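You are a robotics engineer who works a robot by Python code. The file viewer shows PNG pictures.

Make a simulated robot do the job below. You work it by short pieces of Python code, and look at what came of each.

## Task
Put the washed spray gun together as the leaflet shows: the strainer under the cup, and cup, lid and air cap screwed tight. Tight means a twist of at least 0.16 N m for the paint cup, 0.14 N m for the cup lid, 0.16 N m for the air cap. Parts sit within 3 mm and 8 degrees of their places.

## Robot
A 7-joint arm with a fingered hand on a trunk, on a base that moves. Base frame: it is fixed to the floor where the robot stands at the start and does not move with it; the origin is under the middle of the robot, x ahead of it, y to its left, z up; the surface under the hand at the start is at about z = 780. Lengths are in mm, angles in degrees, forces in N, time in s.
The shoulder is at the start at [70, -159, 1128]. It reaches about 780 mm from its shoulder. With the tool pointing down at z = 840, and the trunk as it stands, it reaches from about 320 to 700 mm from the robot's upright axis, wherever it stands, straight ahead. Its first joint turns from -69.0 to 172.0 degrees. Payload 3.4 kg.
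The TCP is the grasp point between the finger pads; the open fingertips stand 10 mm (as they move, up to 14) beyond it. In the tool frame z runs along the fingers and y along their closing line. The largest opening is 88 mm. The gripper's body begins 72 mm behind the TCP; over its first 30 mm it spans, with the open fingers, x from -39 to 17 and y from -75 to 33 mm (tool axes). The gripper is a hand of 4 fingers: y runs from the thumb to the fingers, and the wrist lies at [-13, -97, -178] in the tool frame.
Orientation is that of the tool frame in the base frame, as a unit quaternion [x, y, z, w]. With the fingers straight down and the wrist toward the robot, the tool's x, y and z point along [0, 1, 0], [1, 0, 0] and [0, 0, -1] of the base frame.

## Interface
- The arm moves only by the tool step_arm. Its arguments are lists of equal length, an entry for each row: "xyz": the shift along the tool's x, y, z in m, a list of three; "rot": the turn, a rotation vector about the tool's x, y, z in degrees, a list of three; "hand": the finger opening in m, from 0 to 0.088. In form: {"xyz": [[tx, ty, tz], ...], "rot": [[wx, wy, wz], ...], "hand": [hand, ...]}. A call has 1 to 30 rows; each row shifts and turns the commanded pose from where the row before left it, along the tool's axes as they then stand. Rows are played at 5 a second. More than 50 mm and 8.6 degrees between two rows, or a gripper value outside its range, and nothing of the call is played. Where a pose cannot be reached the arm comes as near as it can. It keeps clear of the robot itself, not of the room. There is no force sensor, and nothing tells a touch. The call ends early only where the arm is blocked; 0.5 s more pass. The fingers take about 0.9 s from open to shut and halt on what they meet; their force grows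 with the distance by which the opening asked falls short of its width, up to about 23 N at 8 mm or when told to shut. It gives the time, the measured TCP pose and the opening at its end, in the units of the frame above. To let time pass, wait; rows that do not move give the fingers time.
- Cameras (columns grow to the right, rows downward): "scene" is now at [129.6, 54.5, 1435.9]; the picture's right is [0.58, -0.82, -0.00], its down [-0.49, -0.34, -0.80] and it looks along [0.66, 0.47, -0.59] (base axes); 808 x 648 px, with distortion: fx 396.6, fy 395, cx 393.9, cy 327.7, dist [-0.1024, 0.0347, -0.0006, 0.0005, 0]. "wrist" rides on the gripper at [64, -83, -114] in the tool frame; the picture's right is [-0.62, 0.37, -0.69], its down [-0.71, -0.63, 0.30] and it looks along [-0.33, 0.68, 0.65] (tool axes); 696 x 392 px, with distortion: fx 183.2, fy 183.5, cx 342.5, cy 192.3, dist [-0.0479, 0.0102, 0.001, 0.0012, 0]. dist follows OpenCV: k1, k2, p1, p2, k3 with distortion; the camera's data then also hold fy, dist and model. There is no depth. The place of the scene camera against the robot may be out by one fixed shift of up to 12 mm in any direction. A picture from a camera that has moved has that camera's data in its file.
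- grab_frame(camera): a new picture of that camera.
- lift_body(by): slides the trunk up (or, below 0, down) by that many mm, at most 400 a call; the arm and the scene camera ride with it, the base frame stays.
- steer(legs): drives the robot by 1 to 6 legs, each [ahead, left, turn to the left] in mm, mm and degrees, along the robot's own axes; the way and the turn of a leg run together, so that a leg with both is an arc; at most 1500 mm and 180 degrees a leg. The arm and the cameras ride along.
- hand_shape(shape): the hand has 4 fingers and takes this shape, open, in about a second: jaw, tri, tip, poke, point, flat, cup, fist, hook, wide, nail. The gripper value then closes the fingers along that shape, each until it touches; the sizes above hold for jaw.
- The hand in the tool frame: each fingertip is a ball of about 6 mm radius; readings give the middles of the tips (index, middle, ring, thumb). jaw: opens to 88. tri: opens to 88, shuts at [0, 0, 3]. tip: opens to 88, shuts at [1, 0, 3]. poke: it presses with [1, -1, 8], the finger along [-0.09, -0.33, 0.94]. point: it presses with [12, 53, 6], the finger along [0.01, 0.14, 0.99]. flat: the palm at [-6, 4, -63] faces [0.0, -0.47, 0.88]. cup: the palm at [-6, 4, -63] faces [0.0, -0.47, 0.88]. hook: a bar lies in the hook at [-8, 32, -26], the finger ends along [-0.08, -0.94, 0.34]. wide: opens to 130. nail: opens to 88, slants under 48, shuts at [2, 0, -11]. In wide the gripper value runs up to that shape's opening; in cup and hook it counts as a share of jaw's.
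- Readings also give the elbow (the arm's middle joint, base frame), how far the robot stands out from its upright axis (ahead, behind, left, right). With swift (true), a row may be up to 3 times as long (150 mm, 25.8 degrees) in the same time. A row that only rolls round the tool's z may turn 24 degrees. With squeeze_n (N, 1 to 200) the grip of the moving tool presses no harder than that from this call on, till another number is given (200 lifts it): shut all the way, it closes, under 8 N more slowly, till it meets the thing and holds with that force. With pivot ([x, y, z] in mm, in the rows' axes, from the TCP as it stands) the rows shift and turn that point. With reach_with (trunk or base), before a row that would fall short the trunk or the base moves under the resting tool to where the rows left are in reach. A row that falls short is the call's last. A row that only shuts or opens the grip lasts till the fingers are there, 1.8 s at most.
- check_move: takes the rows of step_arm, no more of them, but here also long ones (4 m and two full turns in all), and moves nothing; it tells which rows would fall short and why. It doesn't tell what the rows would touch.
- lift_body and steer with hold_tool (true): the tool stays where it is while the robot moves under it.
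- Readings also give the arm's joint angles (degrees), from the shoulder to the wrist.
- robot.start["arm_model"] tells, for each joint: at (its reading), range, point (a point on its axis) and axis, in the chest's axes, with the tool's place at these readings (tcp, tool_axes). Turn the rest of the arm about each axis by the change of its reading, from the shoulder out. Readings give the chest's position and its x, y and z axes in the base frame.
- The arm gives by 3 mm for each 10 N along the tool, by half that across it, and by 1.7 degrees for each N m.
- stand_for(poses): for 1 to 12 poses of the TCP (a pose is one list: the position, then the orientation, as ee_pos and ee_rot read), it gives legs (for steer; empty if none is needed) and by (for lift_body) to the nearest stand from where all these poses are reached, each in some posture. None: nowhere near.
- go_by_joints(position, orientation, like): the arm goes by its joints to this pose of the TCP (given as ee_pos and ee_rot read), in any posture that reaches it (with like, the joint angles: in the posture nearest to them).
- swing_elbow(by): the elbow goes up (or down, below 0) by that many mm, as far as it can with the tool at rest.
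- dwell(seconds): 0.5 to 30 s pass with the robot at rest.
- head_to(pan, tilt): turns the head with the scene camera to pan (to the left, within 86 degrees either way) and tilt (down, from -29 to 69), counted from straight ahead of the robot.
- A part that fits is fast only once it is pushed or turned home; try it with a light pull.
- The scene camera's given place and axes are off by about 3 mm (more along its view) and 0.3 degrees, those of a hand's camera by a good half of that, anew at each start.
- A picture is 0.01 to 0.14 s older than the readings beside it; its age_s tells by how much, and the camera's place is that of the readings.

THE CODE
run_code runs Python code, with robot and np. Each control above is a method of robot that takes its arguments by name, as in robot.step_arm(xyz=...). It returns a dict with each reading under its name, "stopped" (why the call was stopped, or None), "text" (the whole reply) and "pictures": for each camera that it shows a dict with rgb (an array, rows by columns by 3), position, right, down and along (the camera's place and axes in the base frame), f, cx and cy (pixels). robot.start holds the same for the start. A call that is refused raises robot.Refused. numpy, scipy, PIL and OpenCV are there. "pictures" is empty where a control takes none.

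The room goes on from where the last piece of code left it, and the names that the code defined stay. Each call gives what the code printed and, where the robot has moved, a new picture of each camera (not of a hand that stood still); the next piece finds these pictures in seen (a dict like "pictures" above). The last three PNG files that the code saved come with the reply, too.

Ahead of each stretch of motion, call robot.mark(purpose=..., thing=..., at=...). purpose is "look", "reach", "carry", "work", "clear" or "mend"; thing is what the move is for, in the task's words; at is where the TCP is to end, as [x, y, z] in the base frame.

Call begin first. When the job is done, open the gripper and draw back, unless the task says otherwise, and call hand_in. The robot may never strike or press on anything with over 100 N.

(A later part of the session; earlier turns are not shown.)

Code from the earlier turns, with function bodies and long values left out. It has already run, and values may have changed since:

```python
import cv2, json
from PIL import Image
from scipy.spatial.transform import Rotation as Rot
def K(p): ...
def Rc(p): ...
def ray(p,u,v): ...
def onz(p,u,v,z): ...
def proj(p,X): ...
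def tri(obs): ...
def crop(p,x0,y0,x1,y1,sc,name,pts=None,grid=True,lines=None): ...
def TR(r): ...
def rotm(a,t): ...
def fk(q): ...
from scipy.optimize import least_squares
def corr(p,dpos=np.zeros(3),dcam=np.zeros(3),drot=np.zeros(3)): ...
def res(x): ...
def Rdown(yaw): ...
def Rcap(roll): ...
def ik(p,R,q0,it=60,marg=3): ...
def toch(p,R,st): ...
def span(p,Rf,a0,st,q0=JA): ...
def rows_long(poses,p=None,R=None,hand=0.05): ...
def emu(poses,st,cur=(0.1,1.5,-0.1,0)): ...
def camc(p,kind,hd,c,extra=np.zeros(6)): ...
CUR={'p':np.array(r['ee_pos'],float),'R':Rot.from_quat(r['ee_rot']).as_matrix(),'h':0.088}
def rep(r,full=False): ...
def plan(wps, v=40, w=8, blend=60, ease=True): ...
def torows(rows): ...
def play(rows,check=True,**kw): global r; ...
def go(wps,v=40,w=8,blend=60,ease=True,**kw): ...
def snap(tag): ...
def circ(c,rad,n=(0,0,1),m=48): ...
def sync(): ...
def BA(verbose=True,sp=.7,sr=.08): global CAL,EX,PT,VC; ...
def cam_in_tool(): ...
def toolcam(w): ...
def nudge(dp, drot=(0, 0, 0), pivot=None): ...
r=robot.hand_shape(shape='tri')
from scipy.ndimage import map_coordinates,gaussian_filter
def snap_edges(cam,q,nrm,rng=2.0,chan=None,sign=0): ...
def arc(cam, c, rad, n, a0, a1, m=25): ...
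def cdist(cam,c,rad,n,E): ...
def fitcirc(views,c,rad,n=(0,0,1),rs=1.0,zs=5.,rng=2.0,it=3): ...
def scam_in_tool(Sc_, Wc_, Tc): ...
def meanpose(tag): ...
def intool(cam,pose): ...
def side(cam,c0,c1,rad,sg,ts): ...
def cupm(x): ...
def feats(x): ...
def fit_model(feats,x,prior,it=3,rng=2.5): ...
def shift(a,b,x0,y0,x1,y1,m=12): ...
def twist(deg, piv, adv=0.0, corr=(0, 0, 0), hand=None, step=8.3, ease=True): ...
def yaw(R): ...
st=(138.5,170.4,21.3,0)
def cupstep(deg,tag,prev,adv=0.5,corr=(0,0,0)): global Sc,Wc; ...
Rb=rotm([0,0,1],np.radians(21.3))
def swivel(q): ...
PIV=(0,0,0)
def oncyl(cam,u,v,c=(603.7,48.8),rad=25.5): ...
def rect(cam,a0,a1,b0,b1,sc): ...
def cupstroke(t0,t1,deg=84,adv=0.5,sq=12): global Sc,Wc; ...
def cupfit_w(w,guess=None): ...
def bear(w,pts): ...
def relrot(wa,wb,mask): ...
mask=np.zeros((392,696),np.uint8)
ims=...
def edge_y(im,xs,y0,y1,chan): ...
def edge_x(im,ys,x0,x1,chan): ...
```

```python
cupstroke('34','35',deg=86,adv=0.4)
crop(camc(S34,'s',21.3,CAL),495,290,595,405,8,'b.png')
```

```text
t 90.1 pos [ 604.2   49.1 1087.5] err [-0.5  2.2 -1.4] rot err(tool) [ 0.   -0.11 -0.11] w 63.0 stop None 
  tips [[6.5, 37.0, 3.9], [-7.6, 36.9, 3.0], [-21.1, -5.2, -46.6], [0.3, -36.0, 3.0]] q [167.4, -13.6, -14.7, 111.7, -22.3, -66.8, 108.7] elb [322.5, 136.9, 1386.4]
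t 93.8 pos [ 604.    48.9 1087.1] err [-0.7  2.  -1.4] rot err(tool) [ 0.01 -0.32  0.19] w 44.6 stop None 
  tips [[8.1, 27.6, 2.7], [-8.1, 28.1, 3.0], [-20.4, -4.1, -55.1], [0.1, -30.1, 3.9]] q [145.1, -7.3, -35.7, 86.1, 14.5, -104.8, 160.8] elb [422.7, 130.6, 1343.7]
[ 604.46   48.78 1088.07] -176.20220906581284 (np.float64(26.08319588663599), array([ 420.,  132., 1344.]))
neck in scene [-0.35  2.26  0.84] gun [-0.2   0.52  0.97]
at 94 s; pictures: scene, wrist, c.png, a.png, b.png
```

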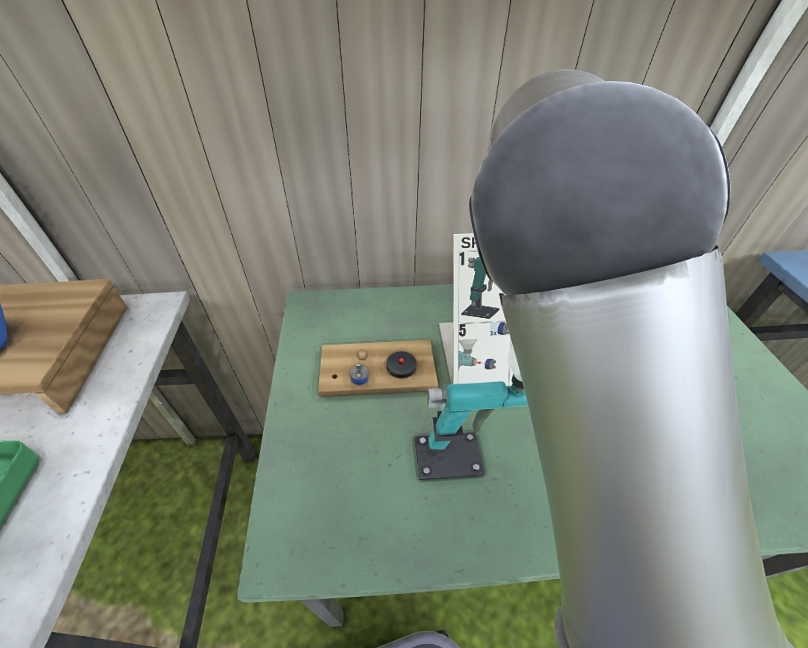

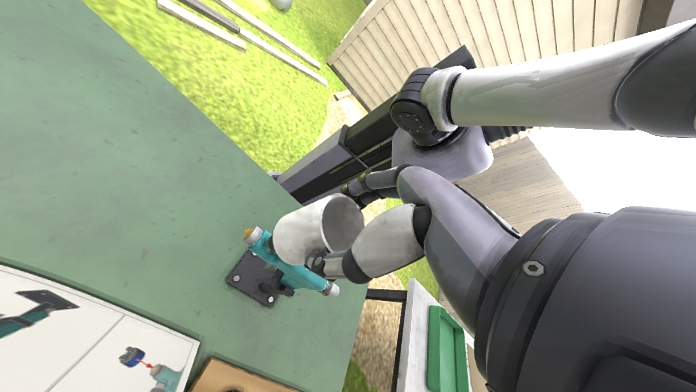

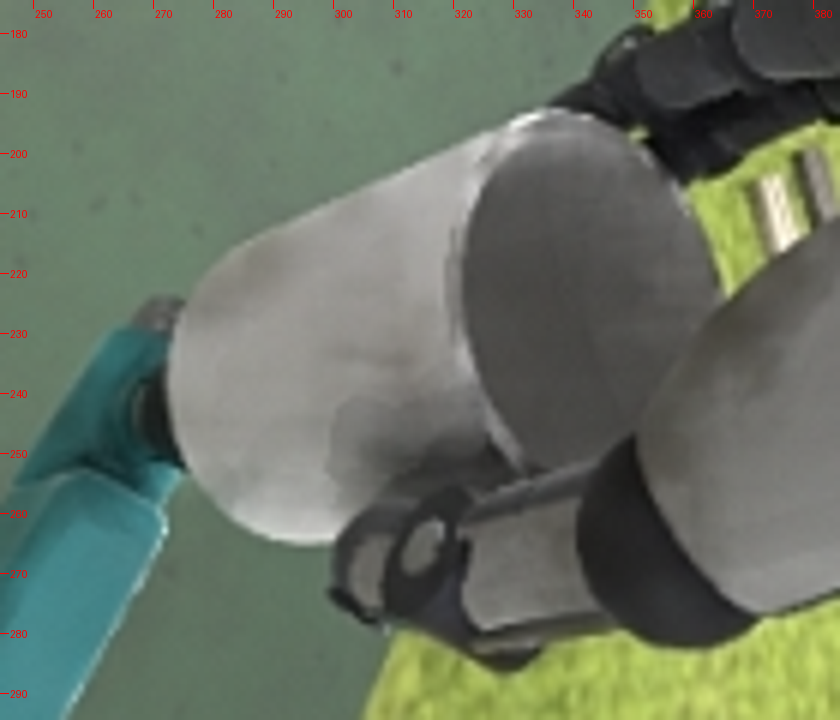

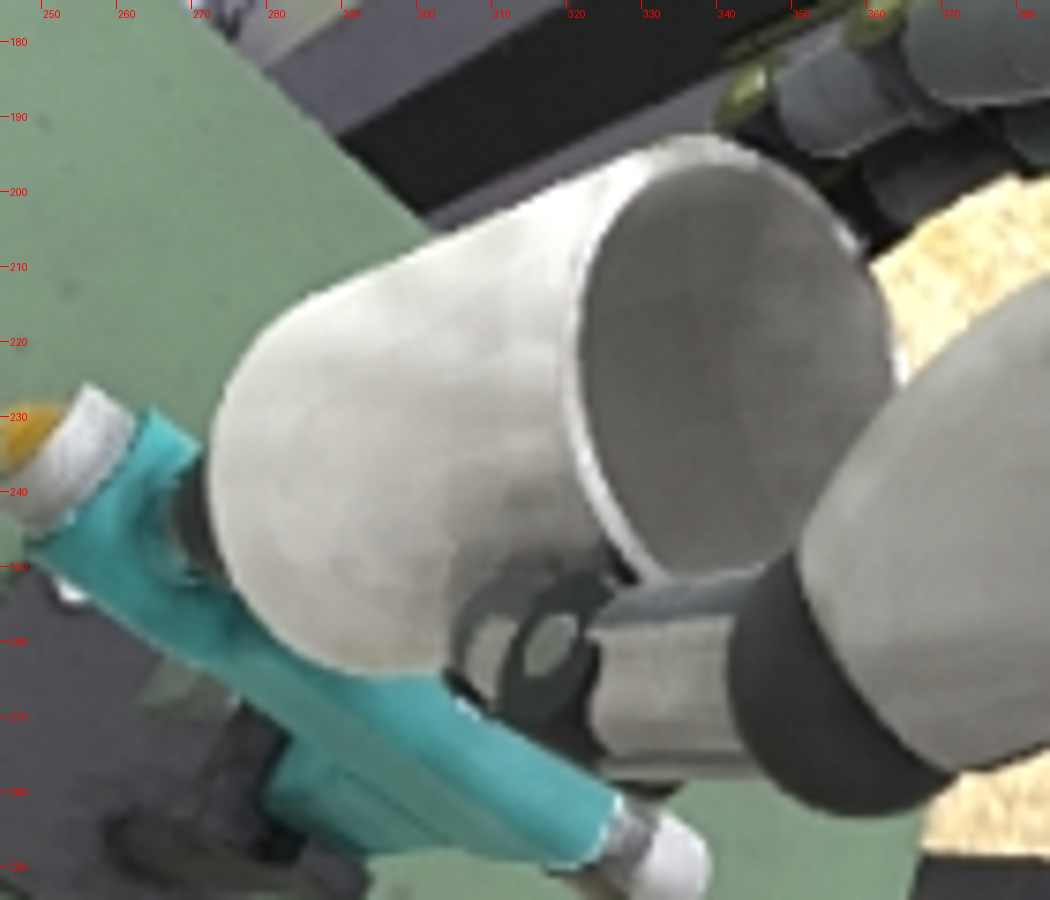

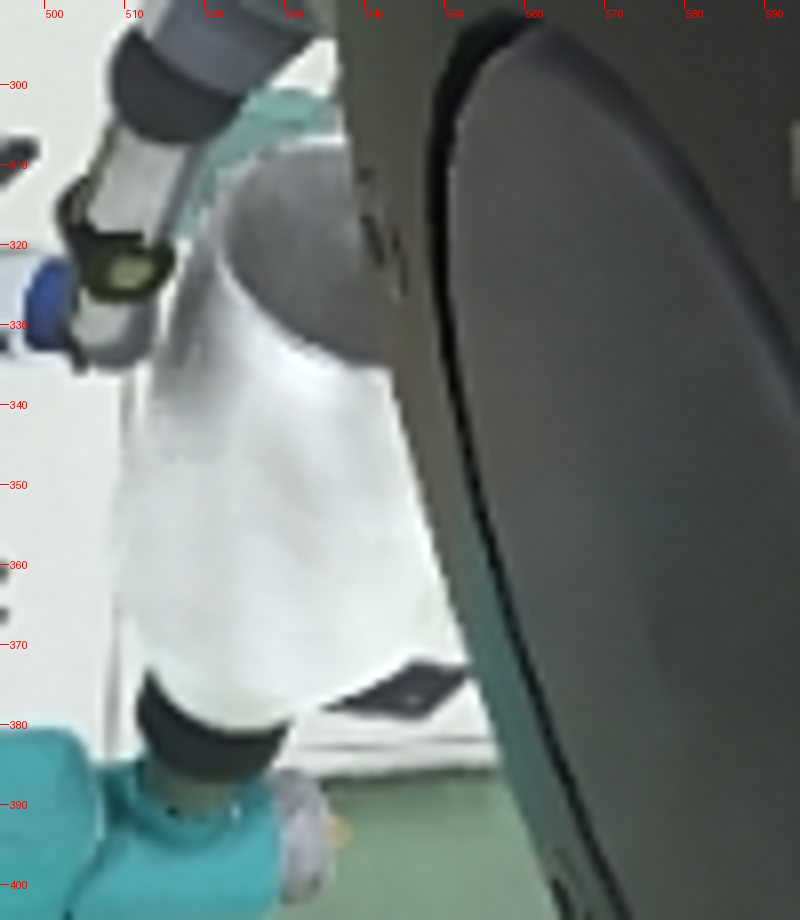

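```python
cupstroke('36','37',deg=84,adv=0.4)
crop(camc(S36,'s',21.3,CAL),495,290,595,405,8,'c.png')
for tg,an in (('34',700),('35',786),('36',786),('37',870)):
    im=globals()['S'+tg]['rgb']
    a=edge_y(im,range(518,522),375,383,(1,1,1));g=edge_y(im,range(490,500),376,386,(1,0,0));gx=edge_x(im,range(391,397),424,432,(1,0,1))
    print(tg,an,round(a,2),round(g,2),round(gx,2),'rel',round(a-g+0.42*(gx-427.5),2))
```

```text
t 96.8 pos [ 604.7   47.9 1088.2] err [ 0.   1.  -0.3] rot err(tool) [ 0.11 -0.11 -0.23] w 63.4 stop None 
  tips [[6.8, 38.0, 2.4], [-7.1, 37.7, 2.9], [-20.7, -5.4, -47.0], [0.3, -36.8, 3.1]] q [167.1, -14.2, -15.2, 111.8, -21.6, -66.4, 108.1] elb [323.8, 141.2, 1387.5]
t 100.7 pos [ 603.6   47.9 1087.9] err [-1.1  1.  -0.2] rot err(tool) [-0.23 -0.26 -0.  ] w 44.4 stop None 
  tips [[8.1, 29.6, 2.6], [-8.4, 28.4, 3.1], [-21.6, -3.9, -55.5], [0.7, -29.0, 2.2]] q [145.0, -7.7, -35.6, 86.1, 13.6, -104.7, 159.0] elb [424.5, 136.5, 1343.7]
[ 603.98   48.04 1087.8 ] -174.05606687869263 (np.float64(26.390968343031986), array([ 420.,  134., 1343.]))
neck in scene [0.14 2.58 0.64] gun [0.18 0.24 0.99]
34 700 379.39 380.74 429.0 rel -0.72
35 786 380.64 381.25 428.77 rel -0.07
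36 786 379.94 380.97 428.84 rel -0.47
37 870 380.45 380.95 429.2 rel 0.21
at 101 s; pictures: scene, wrist, a.png, b.png, c.png
```

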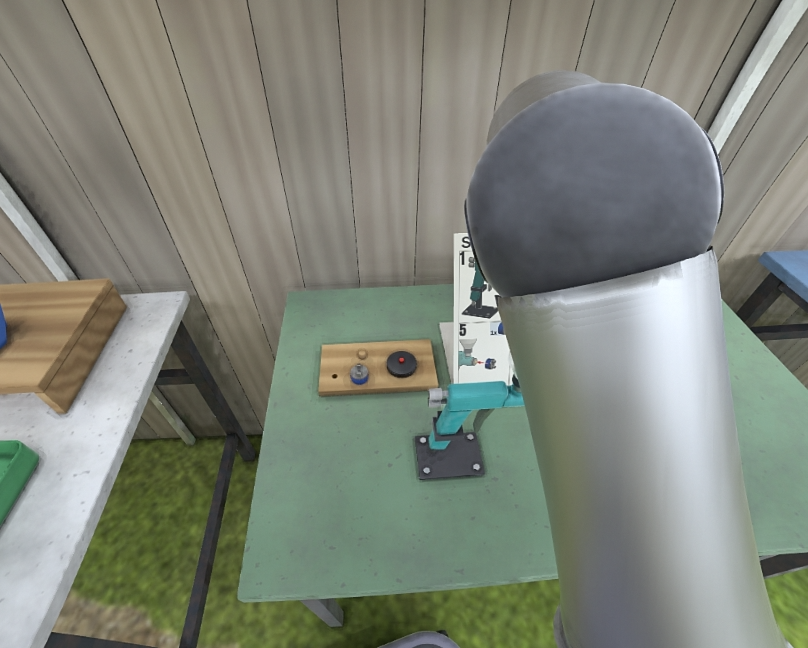

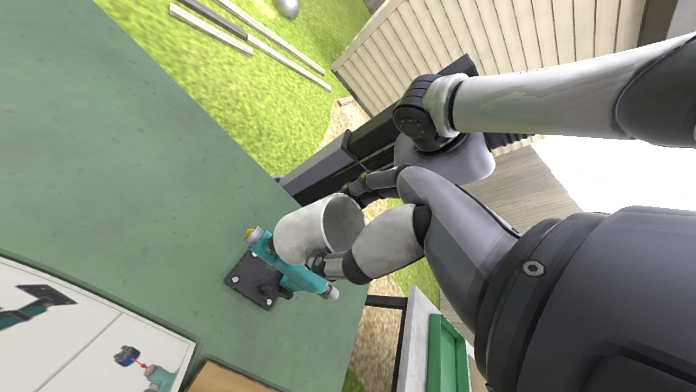

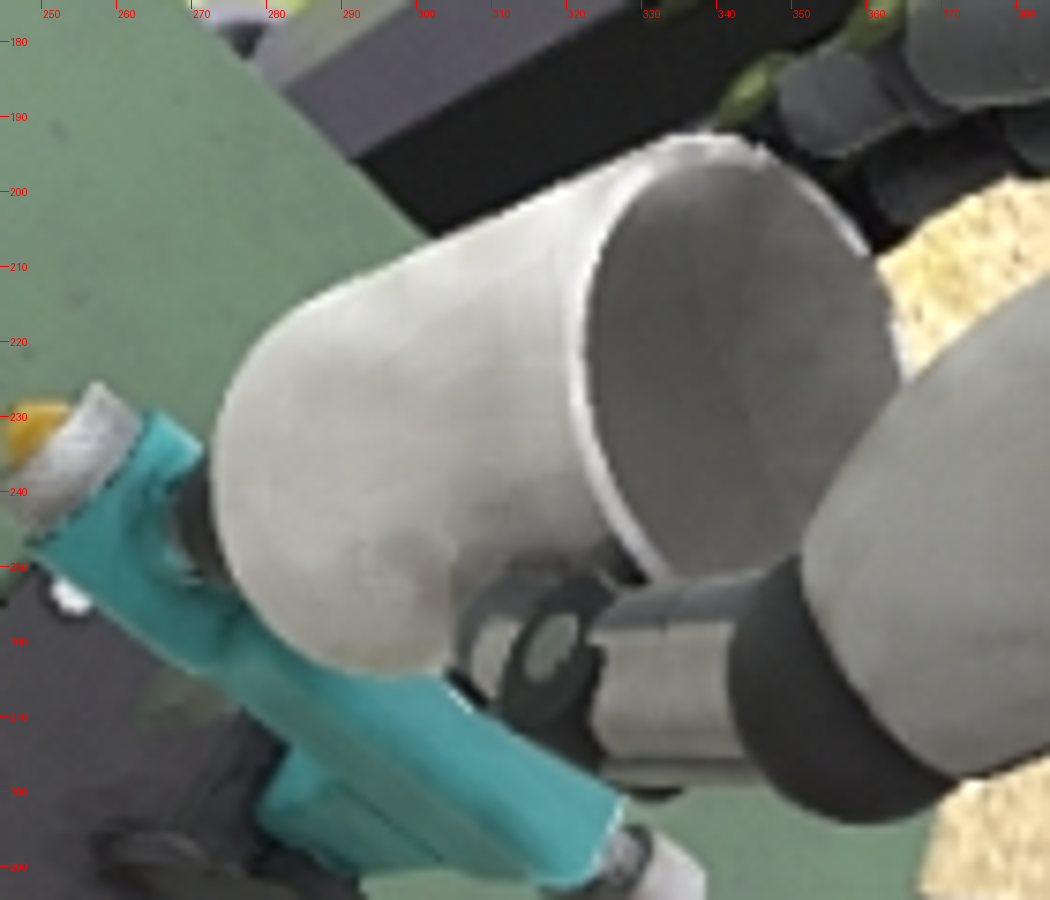

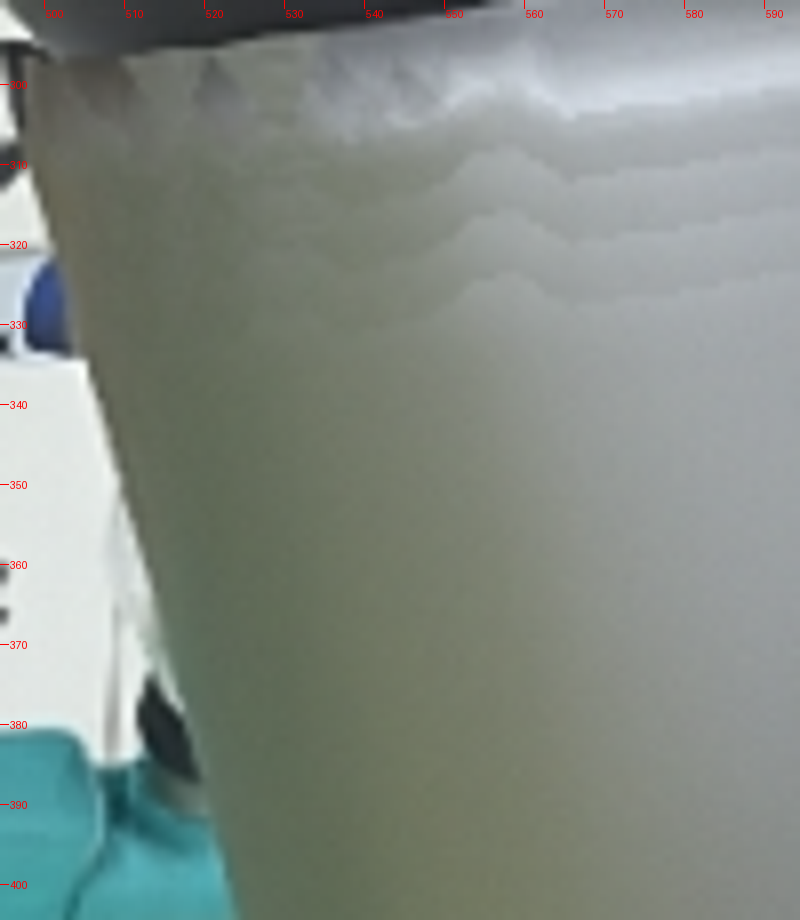

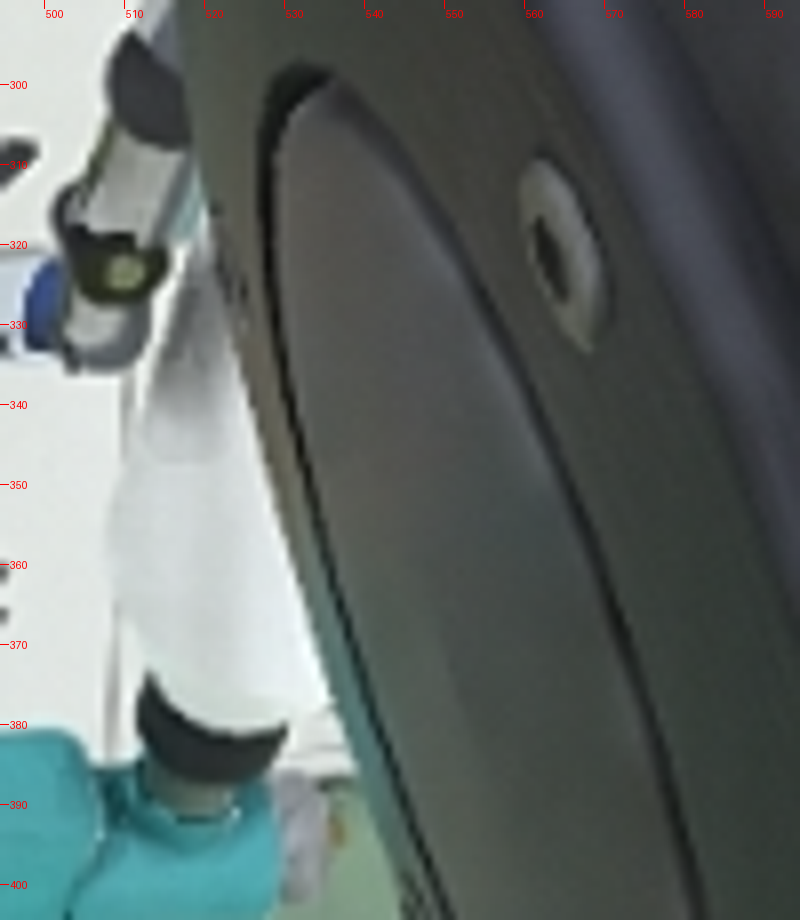

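```python
def unwrap(w):
    c_,T=cupfit_w(w,(-1.2,-1.2,-16.5))
    A,Z=np.meshgrid(np.radians(np.arange(20,-121,-1.)),np.arange(3,68,.5));X=np.stack([c_[0]+26.1*np.cos(A),c_[1]+26.1*np.sin(A),c_[2]+Z],-1)
    q=proj(T,X.reshape(-1,3)).reshape(*A.shape,2).astype(np.float32);g=cv2.cvtColor(w['rgb'],cv2.COLOR_RGB2GRAY).astype(np.float32)
    return cv2.remap(g,q[...,0],q[...,1],cv2.INTER_CUBIC)
tags=['25','35','27','37','29']
U={t:unwrap(globals()['W'+t]) for t in tags}
ref=np.median([U[t]/U[t][40:120,20:70].mean() for t in tags],0)
ims=[]
for t in tags:
    d=U[t]/U[t][40:120,20:70].mean();d2=d/gaussian_filter(d,14)
    ims.append(cv2.resize(np.clip(128+(d2-1)*1500,0,255).astype(np.uint8),None,fx=3,fy=3,interpolation=cv2.INTER_CUBIC))
Image.fromarray(np.vstack([np.hstack([ims[0],ims[2],ims[4]]),np.hstack([ims[1],ims[3],ims[4]*0])])).save('a.png')
```

```text
rms 0.23732076392932952 sd [0.11 0.18 0.23]
rms 0.26107872028638013 sd [0.12 0.19 0.24]
rms 0.218749734983558 sd [0.11 0.18 0.23]
rms 0.2950646603315454 sd [0.12 0.19 0.24]
rms 0.20531775195033594 sd [0.11 0.18 0.22]
at 101 s; pictures: a.png
```

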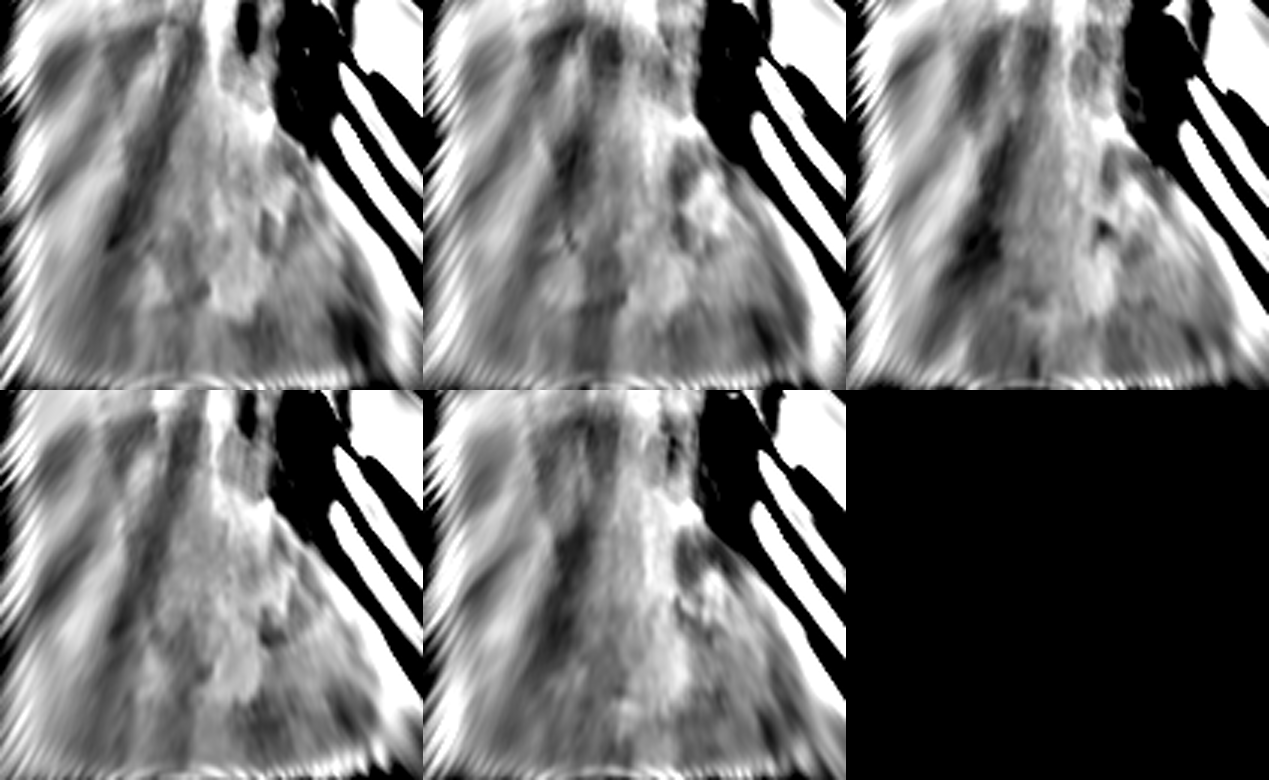

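```python
def ik_sw(p,R,q0,sw):
    def f(q):
        t,Rr,_,_=fk(q);return np.r_[(t-p)/2,np.degrees(Rot.from_matrix(R@Rr.T).as_rotvec()),((swivel(q)[0]-sw+180)%360-180)*.3]
    return least_squares(f,q0).x
q0=np.array(r['joint angles'])
for y in (-150,-125,-110,-100):
    q=q0.copy()
    for yy in np.linspace(-174,y,6):q,_=ik(*toch(CUR['p'],Rdown(yy),st),q)
    o=[]
    for sw in (15,0,-15,-30,-45,-60):
        q=ik_sw(*toch(CUR['p'],Rdown(y),st),q,sw);o.append((sw,int(q[0]),int(q[5]),int(q[6]),int(swivel(q)[1][2])))
    print(y,o)
qa,_=ik(*toch([604,48,1170],Rdown(-174),st),q0)
qb=ik_sw(*toch([604,48,1170],Rdown(110),st),np.array([132,80,72,95,-48,-100,-65.]),-90);print(qa,qb)
for t in np.linspace(0,1,9):
    p_,R_,_,_=fk(qa+(qb-qa)*t);print((Rb@p_+[138.5,170.4,1127]).round(),(Rb@R_)[:,2])
```

```text
-150 [(15, 151, -97, 149, 1360), (0, 154, -99, 159, 1366), (-15, 155, -102, 169, 1360), (-30, 154, -106, 179, 1343), (-45, 151, -112, 188, 1315), (-60, 144, -119, 196, 1280)]
-125 [(15, 156, -87, 132, 1372), (0, 159, -90, 143, 1378), (-15, 159, -96, 152, 1372), (-30, 158, -102, 161, 1354), (-45, 154, -110, 169, 1324), (-60, 146, -119, 176, 1286)]
-110 [(15, 160, -79, 123, 1380), (0, 163, -84, 133, 1386), (-15, 163, -90, 143, 1380), (-30, 161, -98, 151, 1361), (-45, 157, -107, 158, 1330), (-60, 149, -117, 164, 1290)]
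-100 [(15, 163, -73, 117, 1385), (0, 165, -79, 127, 1392), (-15, 166, -86, 137, 1385), (-30, 164, -95, 144, 1365), (-45, 160, -105, 151, 1334), (-60, 151, -115, 156, 1293)]
[ 156.35    0.28  -25.12   79.39    3.16 -112.    169.  ] [159.87  68.47  42.65  86.72 -33.24 -98.96 -66.87]
[ 600.   47. 1162.] [ 0.06 -0.   -1.  ]
[ 602.   69. 1140.] [-0.11  0.38 -0.92]
[ 594.   90. 1134.] [-0.39  0.6  -0.7 ]
[ 581.  102. 1138.] [-0.68  0.58 -0.46]
[ 569.  101. 1148.] [-0.88  0.34 -0.34]
[ 563.   90. 1155.] [-0.91  0.04 -0.41]
[ 567.   74. 1158.] [-0.75 -0.18 -0.64]
[ 582.   60. 1161.] [-0.42 -0.19 -0.89]
[ 604.   48. 1170.] [-0.  0. -1.]
at 101 s; pictures: none, as the robot has not moved
```

```python
robot.mark(purpose='reach',thing='paint cup',at=[603.7,48.8,1088])
pc=CUR['p'].copy()
rows=[(pc,CUR['R'],.072)]+[(pc,Rdown(y),.078) for y in (-167,-156,-148)]
play(rows)
print(swivel(np.array(r['joint angles'])))
r=robot.swing_elbow(by=30);rep(r);print(r['text'].split('\n')[0],swivel(np.array(r['joint angles'])))
for stp in (12,):
    rows=[(pc,Rdown(-148+stp*i),.078) for i in range(1,25)]
    c=robot.check_move(**torows(rows));print(stp,c['text'][:330])
```

```text
t 103.0 pos [ 603.3   48.5 1088.3] err [-1.4  1.6  0.2] rot err(tool) [-0.06 -0.1  -0.2 ] w 78.0 stop None 
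  tips [[7.6, 44.6, 3.5], [-7.3, 44.1, 3.1], [-21.3, -6.1, -45.6], [0.0, -46.2, 2.7]] q [149.7, -10.9, -28.9, 91.0, 1.0, -96.5, 141.6] elb [399.8, 143.3, 1355.4]
(np.float64(24.115567700032848), array([ 397.,  144., 1354.]))
t 104.2 pos [ 603.4   48.4 1088.4] err [-1.3  1.5  0.3] rot err(tool) [ 0.   0.  -0.1] w 78.0 stop None 
  tips [[7.6, 44.6, 3.5], [-7.3, 44.1, 3.1], [-21.3, -6.1, -45.6], [0.0, -46.2, 2.7]] q [155.2, 3.5, -13.8, 91.0, -12.5, -98.0, 156.7] elb [405.3, 80.3, 1373.5]
t: 104.2 (np.float64(2.832088486578915), array([ 401.,   78., 1369.]))
12 every row is in reach
fingertips at the last pose, as now bent (base frame): [[565.0, 71.0, 1084.0], [575.0, 82.0, 1086.0], [622.0, 60.0, 1135.0], [639.0, 18.0, 1087.0]]
at 104 s; pictures: scene, wrist
```

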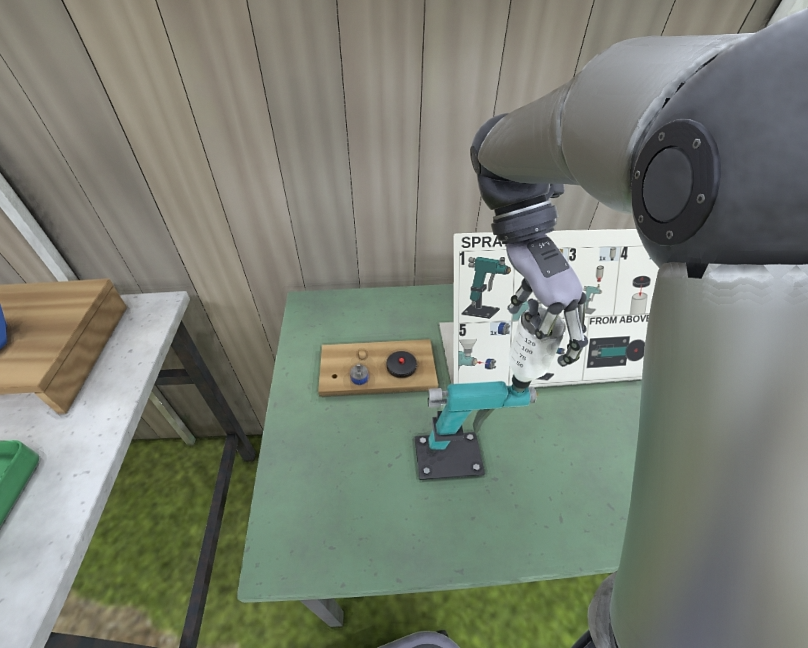

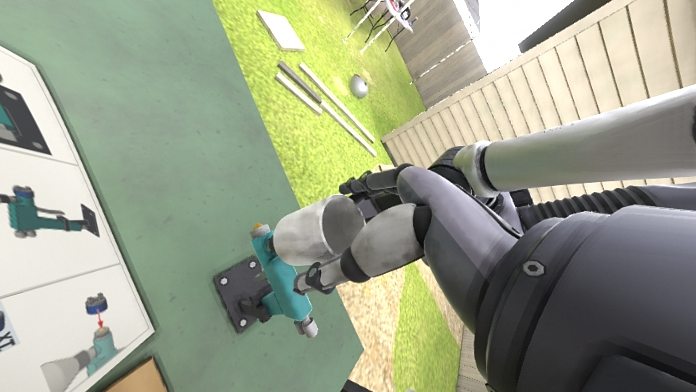

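```python
Sc,Wc=snap('38')
crop(Sc,500,320,570,400,12,'b.png')
im=S38['rgb'];a=edge_y(im,range(518,522),375,383,(1,1,1));g=edge_y(im,range(490,500),376,386,(1,0,0));gx=edge_x(im,range(391,397),424,432,(1,0,1));print(a-g+0.42*(gx-427.5))
```

```text
-0.2593576899311222
at 104 s; pictures: b.png
```

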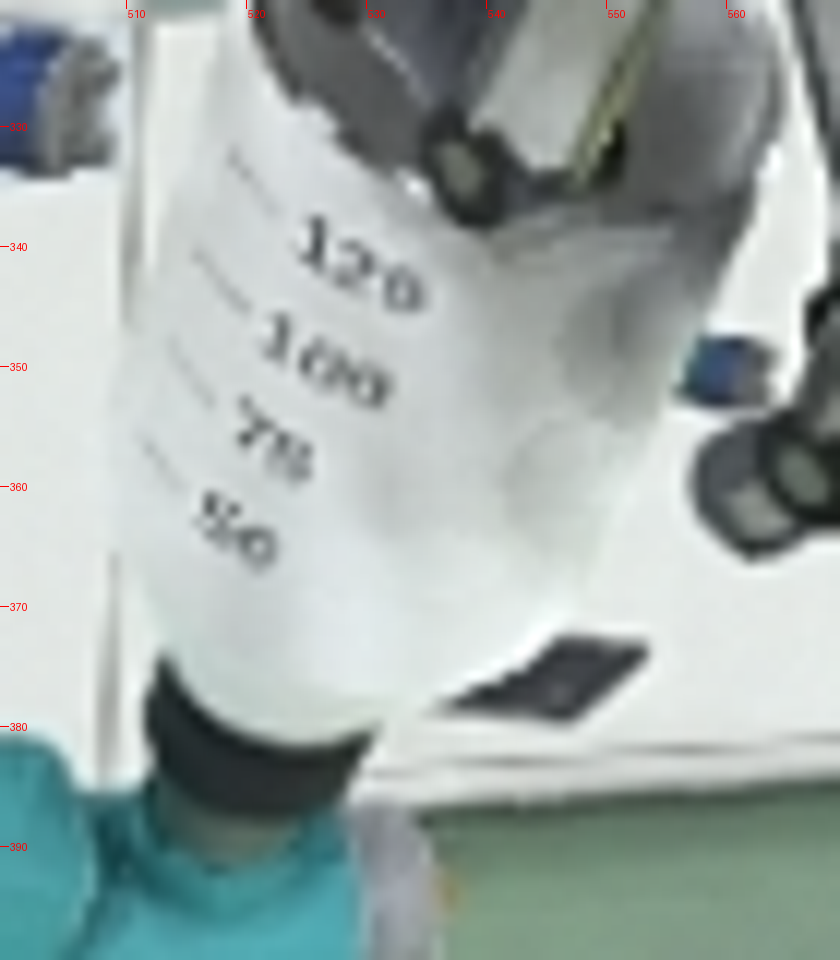

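```python
print(oncyl(Sc,500+140/12-.5,320+440/12-.5),oncyl(Sc,500+185/12-.5,320+492/12-.5),oncyl(Sc,500+220/12-.5,320+520/12-.5))
q=np.array(r['joint angles'])
for y in range(-148,141,12):
    q,ok=ik(*toch(pc,Rdown(y),st),q,marg=0.5);print(y,ok,q.round(),swivel(q))
```

```text
(102.4, 1046.8) (121.5, 1048.1) (132.3, 1048.4)
-148 True [154.   4. -14.  90. -13. -98. 156.] (np.float64(2.757366132087026), array([ 406.,   79., 1366.]))
-136 True [157.   3. -11.  93. -18. -95. 149.] (np.float64(1.6030974766772508), array([ 396.,   79., 1372.]))
-124 True [159.   3.  -8.  97. -24. -90. 142.] (np.float64(0.3297056470434832), array([ 383.,   77., 1379.]))
-112 True [163.   3.  -6. 102. -30. -85. 136.] (np.float64(-1.1170972065659865), array([ 370.,   72., 1385.]))
-100 True [166.   4.  -4. 107. -36. -80. 130.] (np.float64(-2.807831217144521), array([ 356.,   64., 1391.]))
-88 True [170.   1.  -5. 112. -38. -72. 121.] (np.float64(0.05268764627402018), array([ 337.,   71., 1397.]))
-76 True [169. -19. -17. 117. -19. -55.  94.] (np.float64(23.098891842528033), array([ 301.,  154., 1385.]))
-64 False [170. -22. -21. 119. -14. -47.  78.] (np.float64(27.11129848430586), array([ 294.,  167., 1380.]))
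-52 False [170. -22. -23. 121.  -9. -40.  63.] (np.float64(27.257822043292503), array([ 294.,  166., 1381.]))
-40 False [170. -22. -27. 122.   2. -33.  40.] (np.float64(27.424146981746198), array([ 294.,  164., 1382.]))
-28 False [170. -22. -31. 125.  22. -29.   9.] (np.float64(27.484799056687212), array([ 294.,  162., 1383.]))
-16 False [170. -22. -36. 127.  44. -29. -25.] (np.float64(27.35981655324769), array([ 293.,  160., 1384.]))
-4 False [170. -22. -40. 129.  60. -34. -51.] (np.float64(27.12133493786032), array([ 293.,  158., 1384.]))
8 False [170. -22. -43. 130.  67. -41. -70.] (np.float64(26.891399327300256), array([ 292.,  157., 1385.]))
20 True [169. -21. -45. 129.  70. -47. -83.] (np.float64(25.969147542318147), array([ 296.,  152., 1387.]))
32 True [170. -15. -45. 126.  66. -52. -93.] (np.float64(20.51879313778682), array([ 306.,  125., 1394.]))
44 True [ 169.  -10.  -45.  123.   62.  -57. -101.] (np.float64(16.43219420369342), array([ 317.,  103., 1398.]))
56 True [ 168.   -5.  -44.  118.   57.  -62. -108.] (np.float64(12.827219393684013), array([ 329.,   82., 1398.]))
68 True [ 167.   -1.  -43.  114.   51.  -68. -114.] (np.float64(9.938557262387823), array([ 342.,   64., 1396.]))
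80 True [ 166.    3.  -41.  109.   46.  -73. -119.] (np.float64(7.56956751677625), array([ 355.,   51., 1392.]))
92 True [ 164.    6.  -38.  104.   41.  -78. -125.] (np.float64(5.578265234084565), array([ 369.,   40., 1387.]))
104 True [ 162.    9.  -36.   99.   35.  -84. -131.] (np.float64(3.8729665188474858), array([ 382.,   33., 1381.]))
116 True [ 160.   11.  -32.   95.   30.  -89. -137.] (np.float64(2.3974168722092566), array([ 393.,   29., 1375.]))
128 True [ 158.   12.  -29.   91.   25.  -93. -143.] (np.float64(1.1122294753604838), array([ 404.,   28., 1369.]))
140 True [ 156.   13.  -26.   88.   19.  -97. -150.] (np.float64(-0.02181551971625344), array([ 412.,   29., 1363.]))
at 104 s; pictures: none, as the robot has not moved
```

```python
play([(pc,Rdown(y),.078) for y in (-141,-128,-115,-104,-98)])
sw=swivel(np.array(r['joint angles']));print(sw)
if sw[0]<-0.5:
    r=robot.swing_elbow(by=-70);rep(r);print(swivel(np.array(r['joint angles'])))
q=np.array(r['joint angles'])
for y in range(-98,141,20):
    q,ok=ik(*toch(pc,Rdown(y),st),q,marg=0.5);print(y,ok,q.round(),swivel(q))
```

```text
t 105.6 pos [ 604.5   46.9 1088.8] err [-0.2 -0.   0.7] rot err(tool) [-0.12 -0.11 -0.09] w 78.0 stop None 
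  tips [[7.6, 44.6, 3.5], [-7.3, 44.1, 3.1], [-21.3, -6.1, -45.6], [0.0, -46.2, 2.7]] q [166.9, -2.5, -8.1, 108.5, -30.9, -76.2, 123.7] elb [346.7, 90.0, 1393.6]
(np.float64(4.60849728633183), array([ 342.,   90., 1393.]))
-98 True [166.  -2.  -8. 108. -31. -76. 124.] (np.float64(4.459575741971534), array([ 346.,   90., 1392.]))
-78 True [169. -19. -17. 116. -19. -57.  96.] (np.float64(22.84547017850214), array([ 304.,  153., 1385.]))
-58 False [170. -22. -22. 120. -12. -44.  71.] (np.float64(27.176372263466416), array([ 294.,  167., 1381.]))
-38 False [170. -22. -28. 123.   5. -32.  36.] (np.float64(27.445275306897734), array([ 294.,  164., 1382.]))
-18 False [170. -22. -35. 127.  41. -29. -19.] (np.float64(27.39203648357305), array([ 293.,  161., 1384.]))
2 False [170. -22. -41. 129.  64. -37. -61.] (np.float64(26.999549923154134), array([ 293.,  158., 1385.]))
22 True [169. -20. -45. 129.  69. -48. -85.] (np.float64(24.57703905888606), array([ 297.,  146., 1389.]))
42 True [170. -11. -45. 123.  62. -56. -99.] (np.float64(16.675501445426857), array([ 314.,  105., 1398.]))
62 True [ 168.   -3.  -43.  116.   54.  -65. -110.] (np.float64(10.839132400783276), array([ 335.,   71., 1398.]))
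82 True [ 166.    4.  -40.  108.   45.  -74. -120.] (np.float64(6.6942608502341265), array([ 357.,   47., 1392.]))
102 True [ 163.    9.  -36.  100.   36.  -83. -129.] (np.float64(3.534274385919321), array([ 379.,   32., 1382.]))
122 True [ 159.   12.  -30.   93.   27.  -91. -140.] (np.float64(1.0172572551855605), array([ 398.,   26., 1372.]))
at 106 s; pictures: scene, wrist
```

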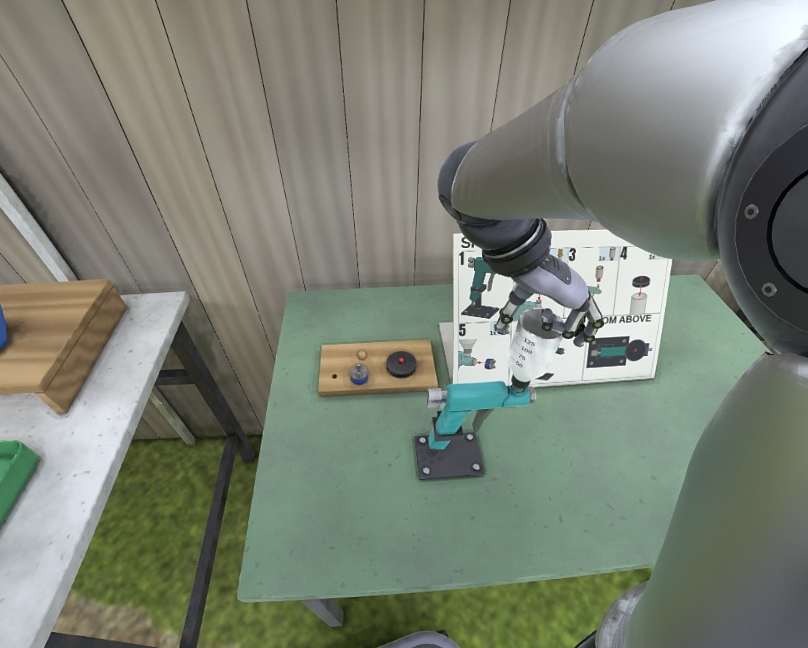

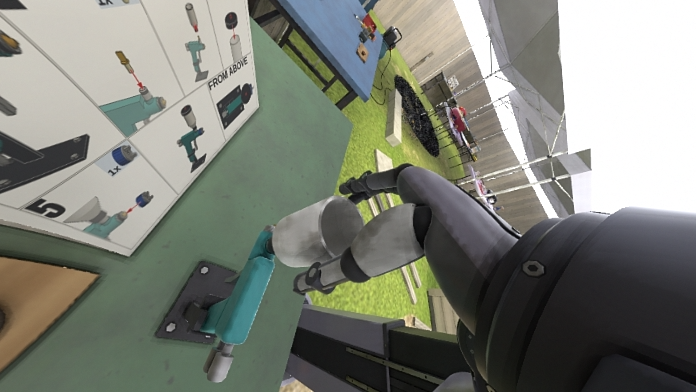

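```python
for stp in (8,12,15):
    rows=[(pc,Rdown(-98+stp*i),.078) for i in range(1,int(238/stp)+1)]
    c=robot.check_move(**torows(rows));print(stp,c['text'][:330])
print(r['text'])
```

```text
8 every row is in reach
fingertips at the last pose, as now bent (base frame): [[567.0, 75.0, 1084.0], [579.0, 85.0, 1086.0], [623.0, 58.0, 1135.0], [636.0, 15.0, 1087.0]]
12 every row is in reach
fingertips at the last pose, as now bent (base frame): [[569.0, 77.0, 1084.0], [581.0, 86.0, 1086.0], [624.0, 57.0, 1135.0], [634.0, 13.0, 1087.0]]
15 every row is in reach
fingertips at the last pose, as now bent (base frame): [[571.0, 79.0, 1084.0], [583.0, 87.0, 1086.0], [624.0, 56.0, 1135.0], [632.0, 11.0, 1087.0]]
t: 105.6
ee_pos: [604.5, 46.9, 1088.8]
ee_rot: [0.998, -0.069, -0.001, 0.001]
gripper_width: 78.0
shape: tri
fingertips: [[7.6, 44.6, 3.5], [-7.3, 44.1, 3.1], [-21.3, -6.1, -45.6], [0.0, -46.2, 2.7]]
joint angles: [166.9, -2.5, -8.1, 108.5, -30.9, -76.2, 123.7]
elbow: [346.7, 90.0, 1393.6]
joints allow a turn about the tool's z of: [110.0, -10.0]
trunk travel left (down, up): [-750.0, 90.0]
robot x, y, heading: [138.5, 170.4, 21.3]
stands out: [513.0, 258.0, 264.0, 341.0]
chest position: [140.9, 169.7, 1128.0]
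chest axes: [[0.9308, 0.3655, -0.0001], [-0.3655, 0.9308, 0.0012], [0.0006, -0.0011, 1.0]]
head pan, tilt: [-18.9, 46.0]
at 106 s; pictures: scene, wrist
```

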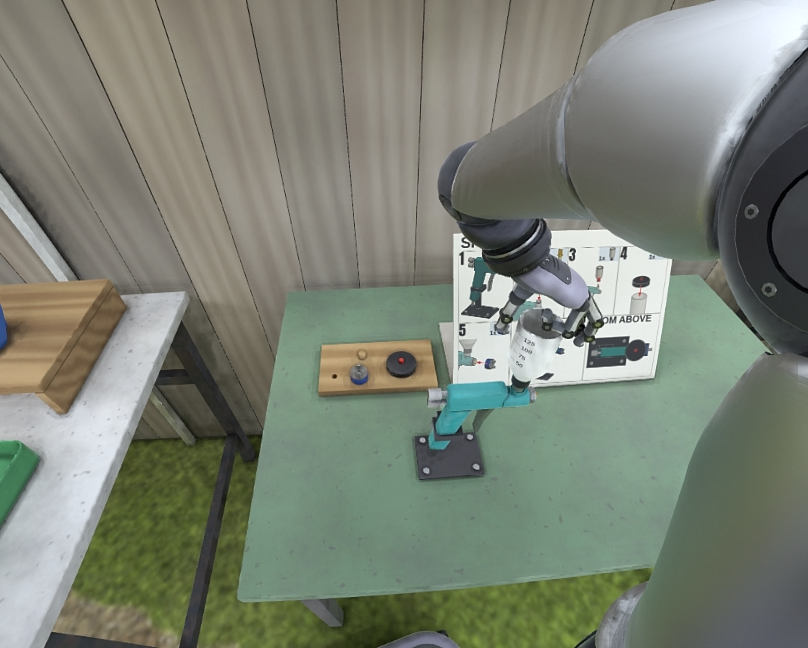

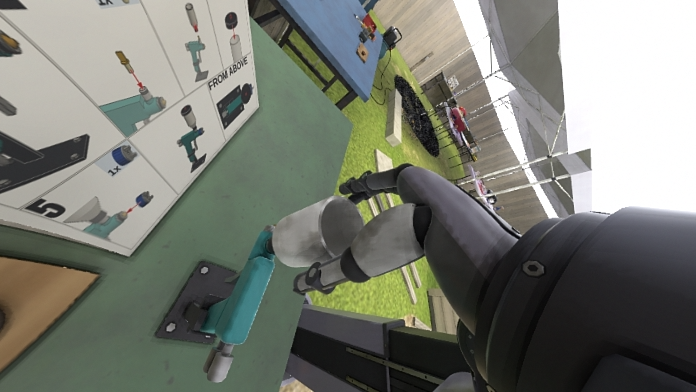

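```python
ys=-98+np.cumsum([6,10,10,10,10]+[13]*12+[10,6]);print(ys)
rows=[(pc,Rdown(y),.08) for y in ys[:-3]]+[(pc,Rdown(y),h) for y,h in zip(ys[-3:],(.076,.07,.066))]
play(rows)
Sc,Wc=snap('39');pm,Rm=meanpose('39');print(pm,yaw(Rm),swivel(np.array(r['joint angles'])))
crop(Sc,500,290,590,400,9,'b.png')
crop(Wc,245,175,385,295,7.5,'a.png')
```

```text
[-92 -82 -72 -62 -52 -39 -26 -13   0  13  26  39  52  65  78  91 104 114 120]
t 110.7 pos [ 604.5   48.1 1088.4] err [-0.2  1.2  0.3] rot err(tool) [-0.36  0.02 -0.13] w 70.2 stop None 
  tips [[7.3, 38.6, 4.1], [-7.1, 37.7, 3.2], [-20.7, -5.3, -47.0], [-0.2, -35.8, 3.7]] q [142.3, 77.0, 54.6, 94.6, -40.8, -97.8, -75.3] elb [423.2, -175.4, 1185.6]
[ 604.83   48.22 1089.05] 120.1315096292217 (np.float64(-92.89352783521551), array([ 419., -176., 1185.]))
at 111 s; pictures: scene, wrist, b.png, a.png
```

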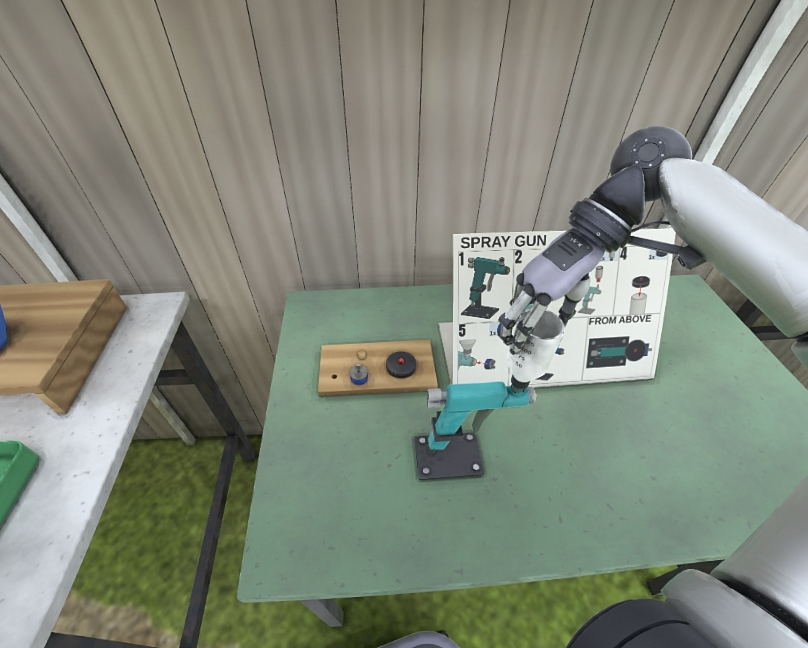

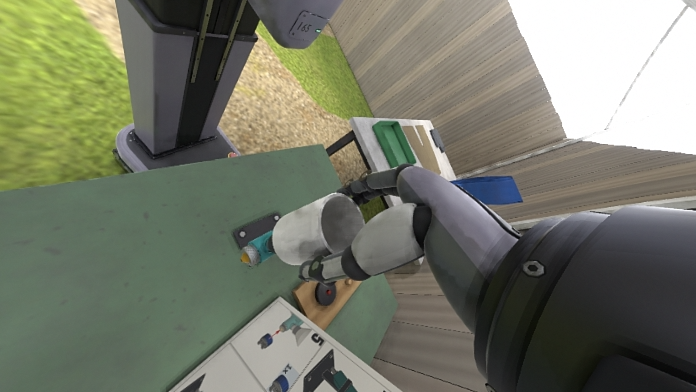

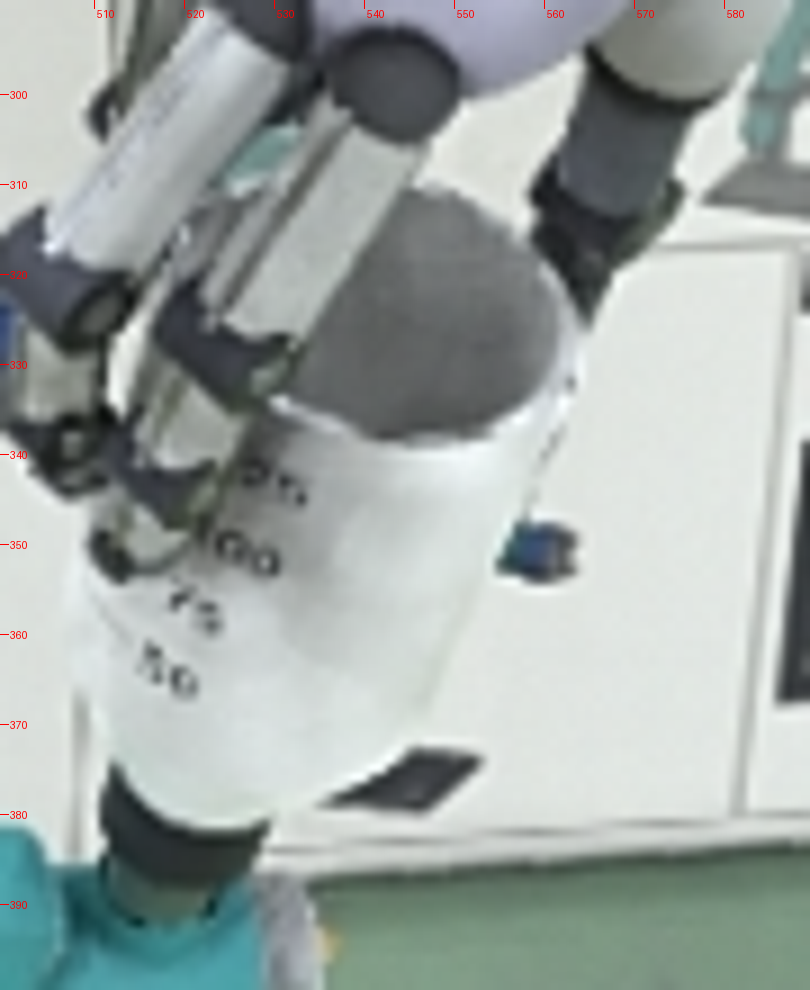

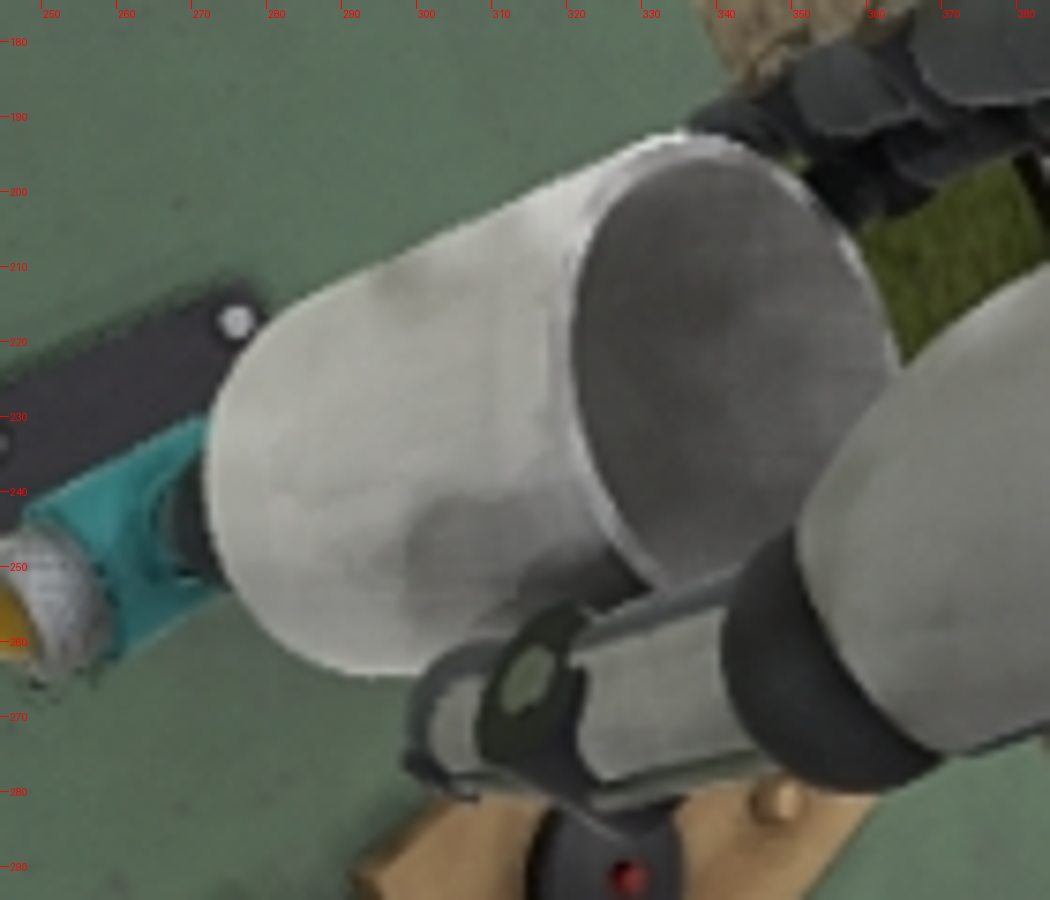

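```python
robot.mark(purpose='work',thing='paint cup',at=[603.7,48.8,1088])
def sink(tg):
    im=globals()['S'+tg]['rgb'];a=edge_y(im,range(518,522),375,384,(1,1,1));g=edge_y(im,range(490,500),376,386,(1,0,0));gx=edge_x(im,range(391,397),424,432,(1,0,1));return round(a-g+0.42*(gx-427.5),2)
p1=CUR['p']+[-0.6,0.3,0];CUR_=dict(CUR);CUR['p']=p1
rows=[(p1,CUR['R'],0.)]+twist(50,PIV,adv=.2,hand=0.);CUR.update(CUR_)
play(rows,squeeze_n=12)
Sc,Wc=snap('40');print(sink('39'),sink('40'))
crop(Sc,500,290,590,400,9,'b.png')
crop(Wc,245,175,385,295,7.5,'a.png')
```

```text
t 114.2 pos [ 602.4   50.1 1088.9] err [-1.7  2.9  1. ] rot err(tool) [-0.43  0.19 -0.19] w 49.9 stop None 
  tips [[8.2, 28.4, 3.1], [-7.7, 28.3, 3.5], [-20.5, -4.1, -55.3], [-0.5, -31.7, 2.9]] q [151.3, 94.3, 58.0, 114.1, -65.7, -83.8, -22.3] elb [380.6, -206.6, 1122.0]
0.02 -0.19
at 114 s; pictures: scene, wrist, b.png, a.png
```

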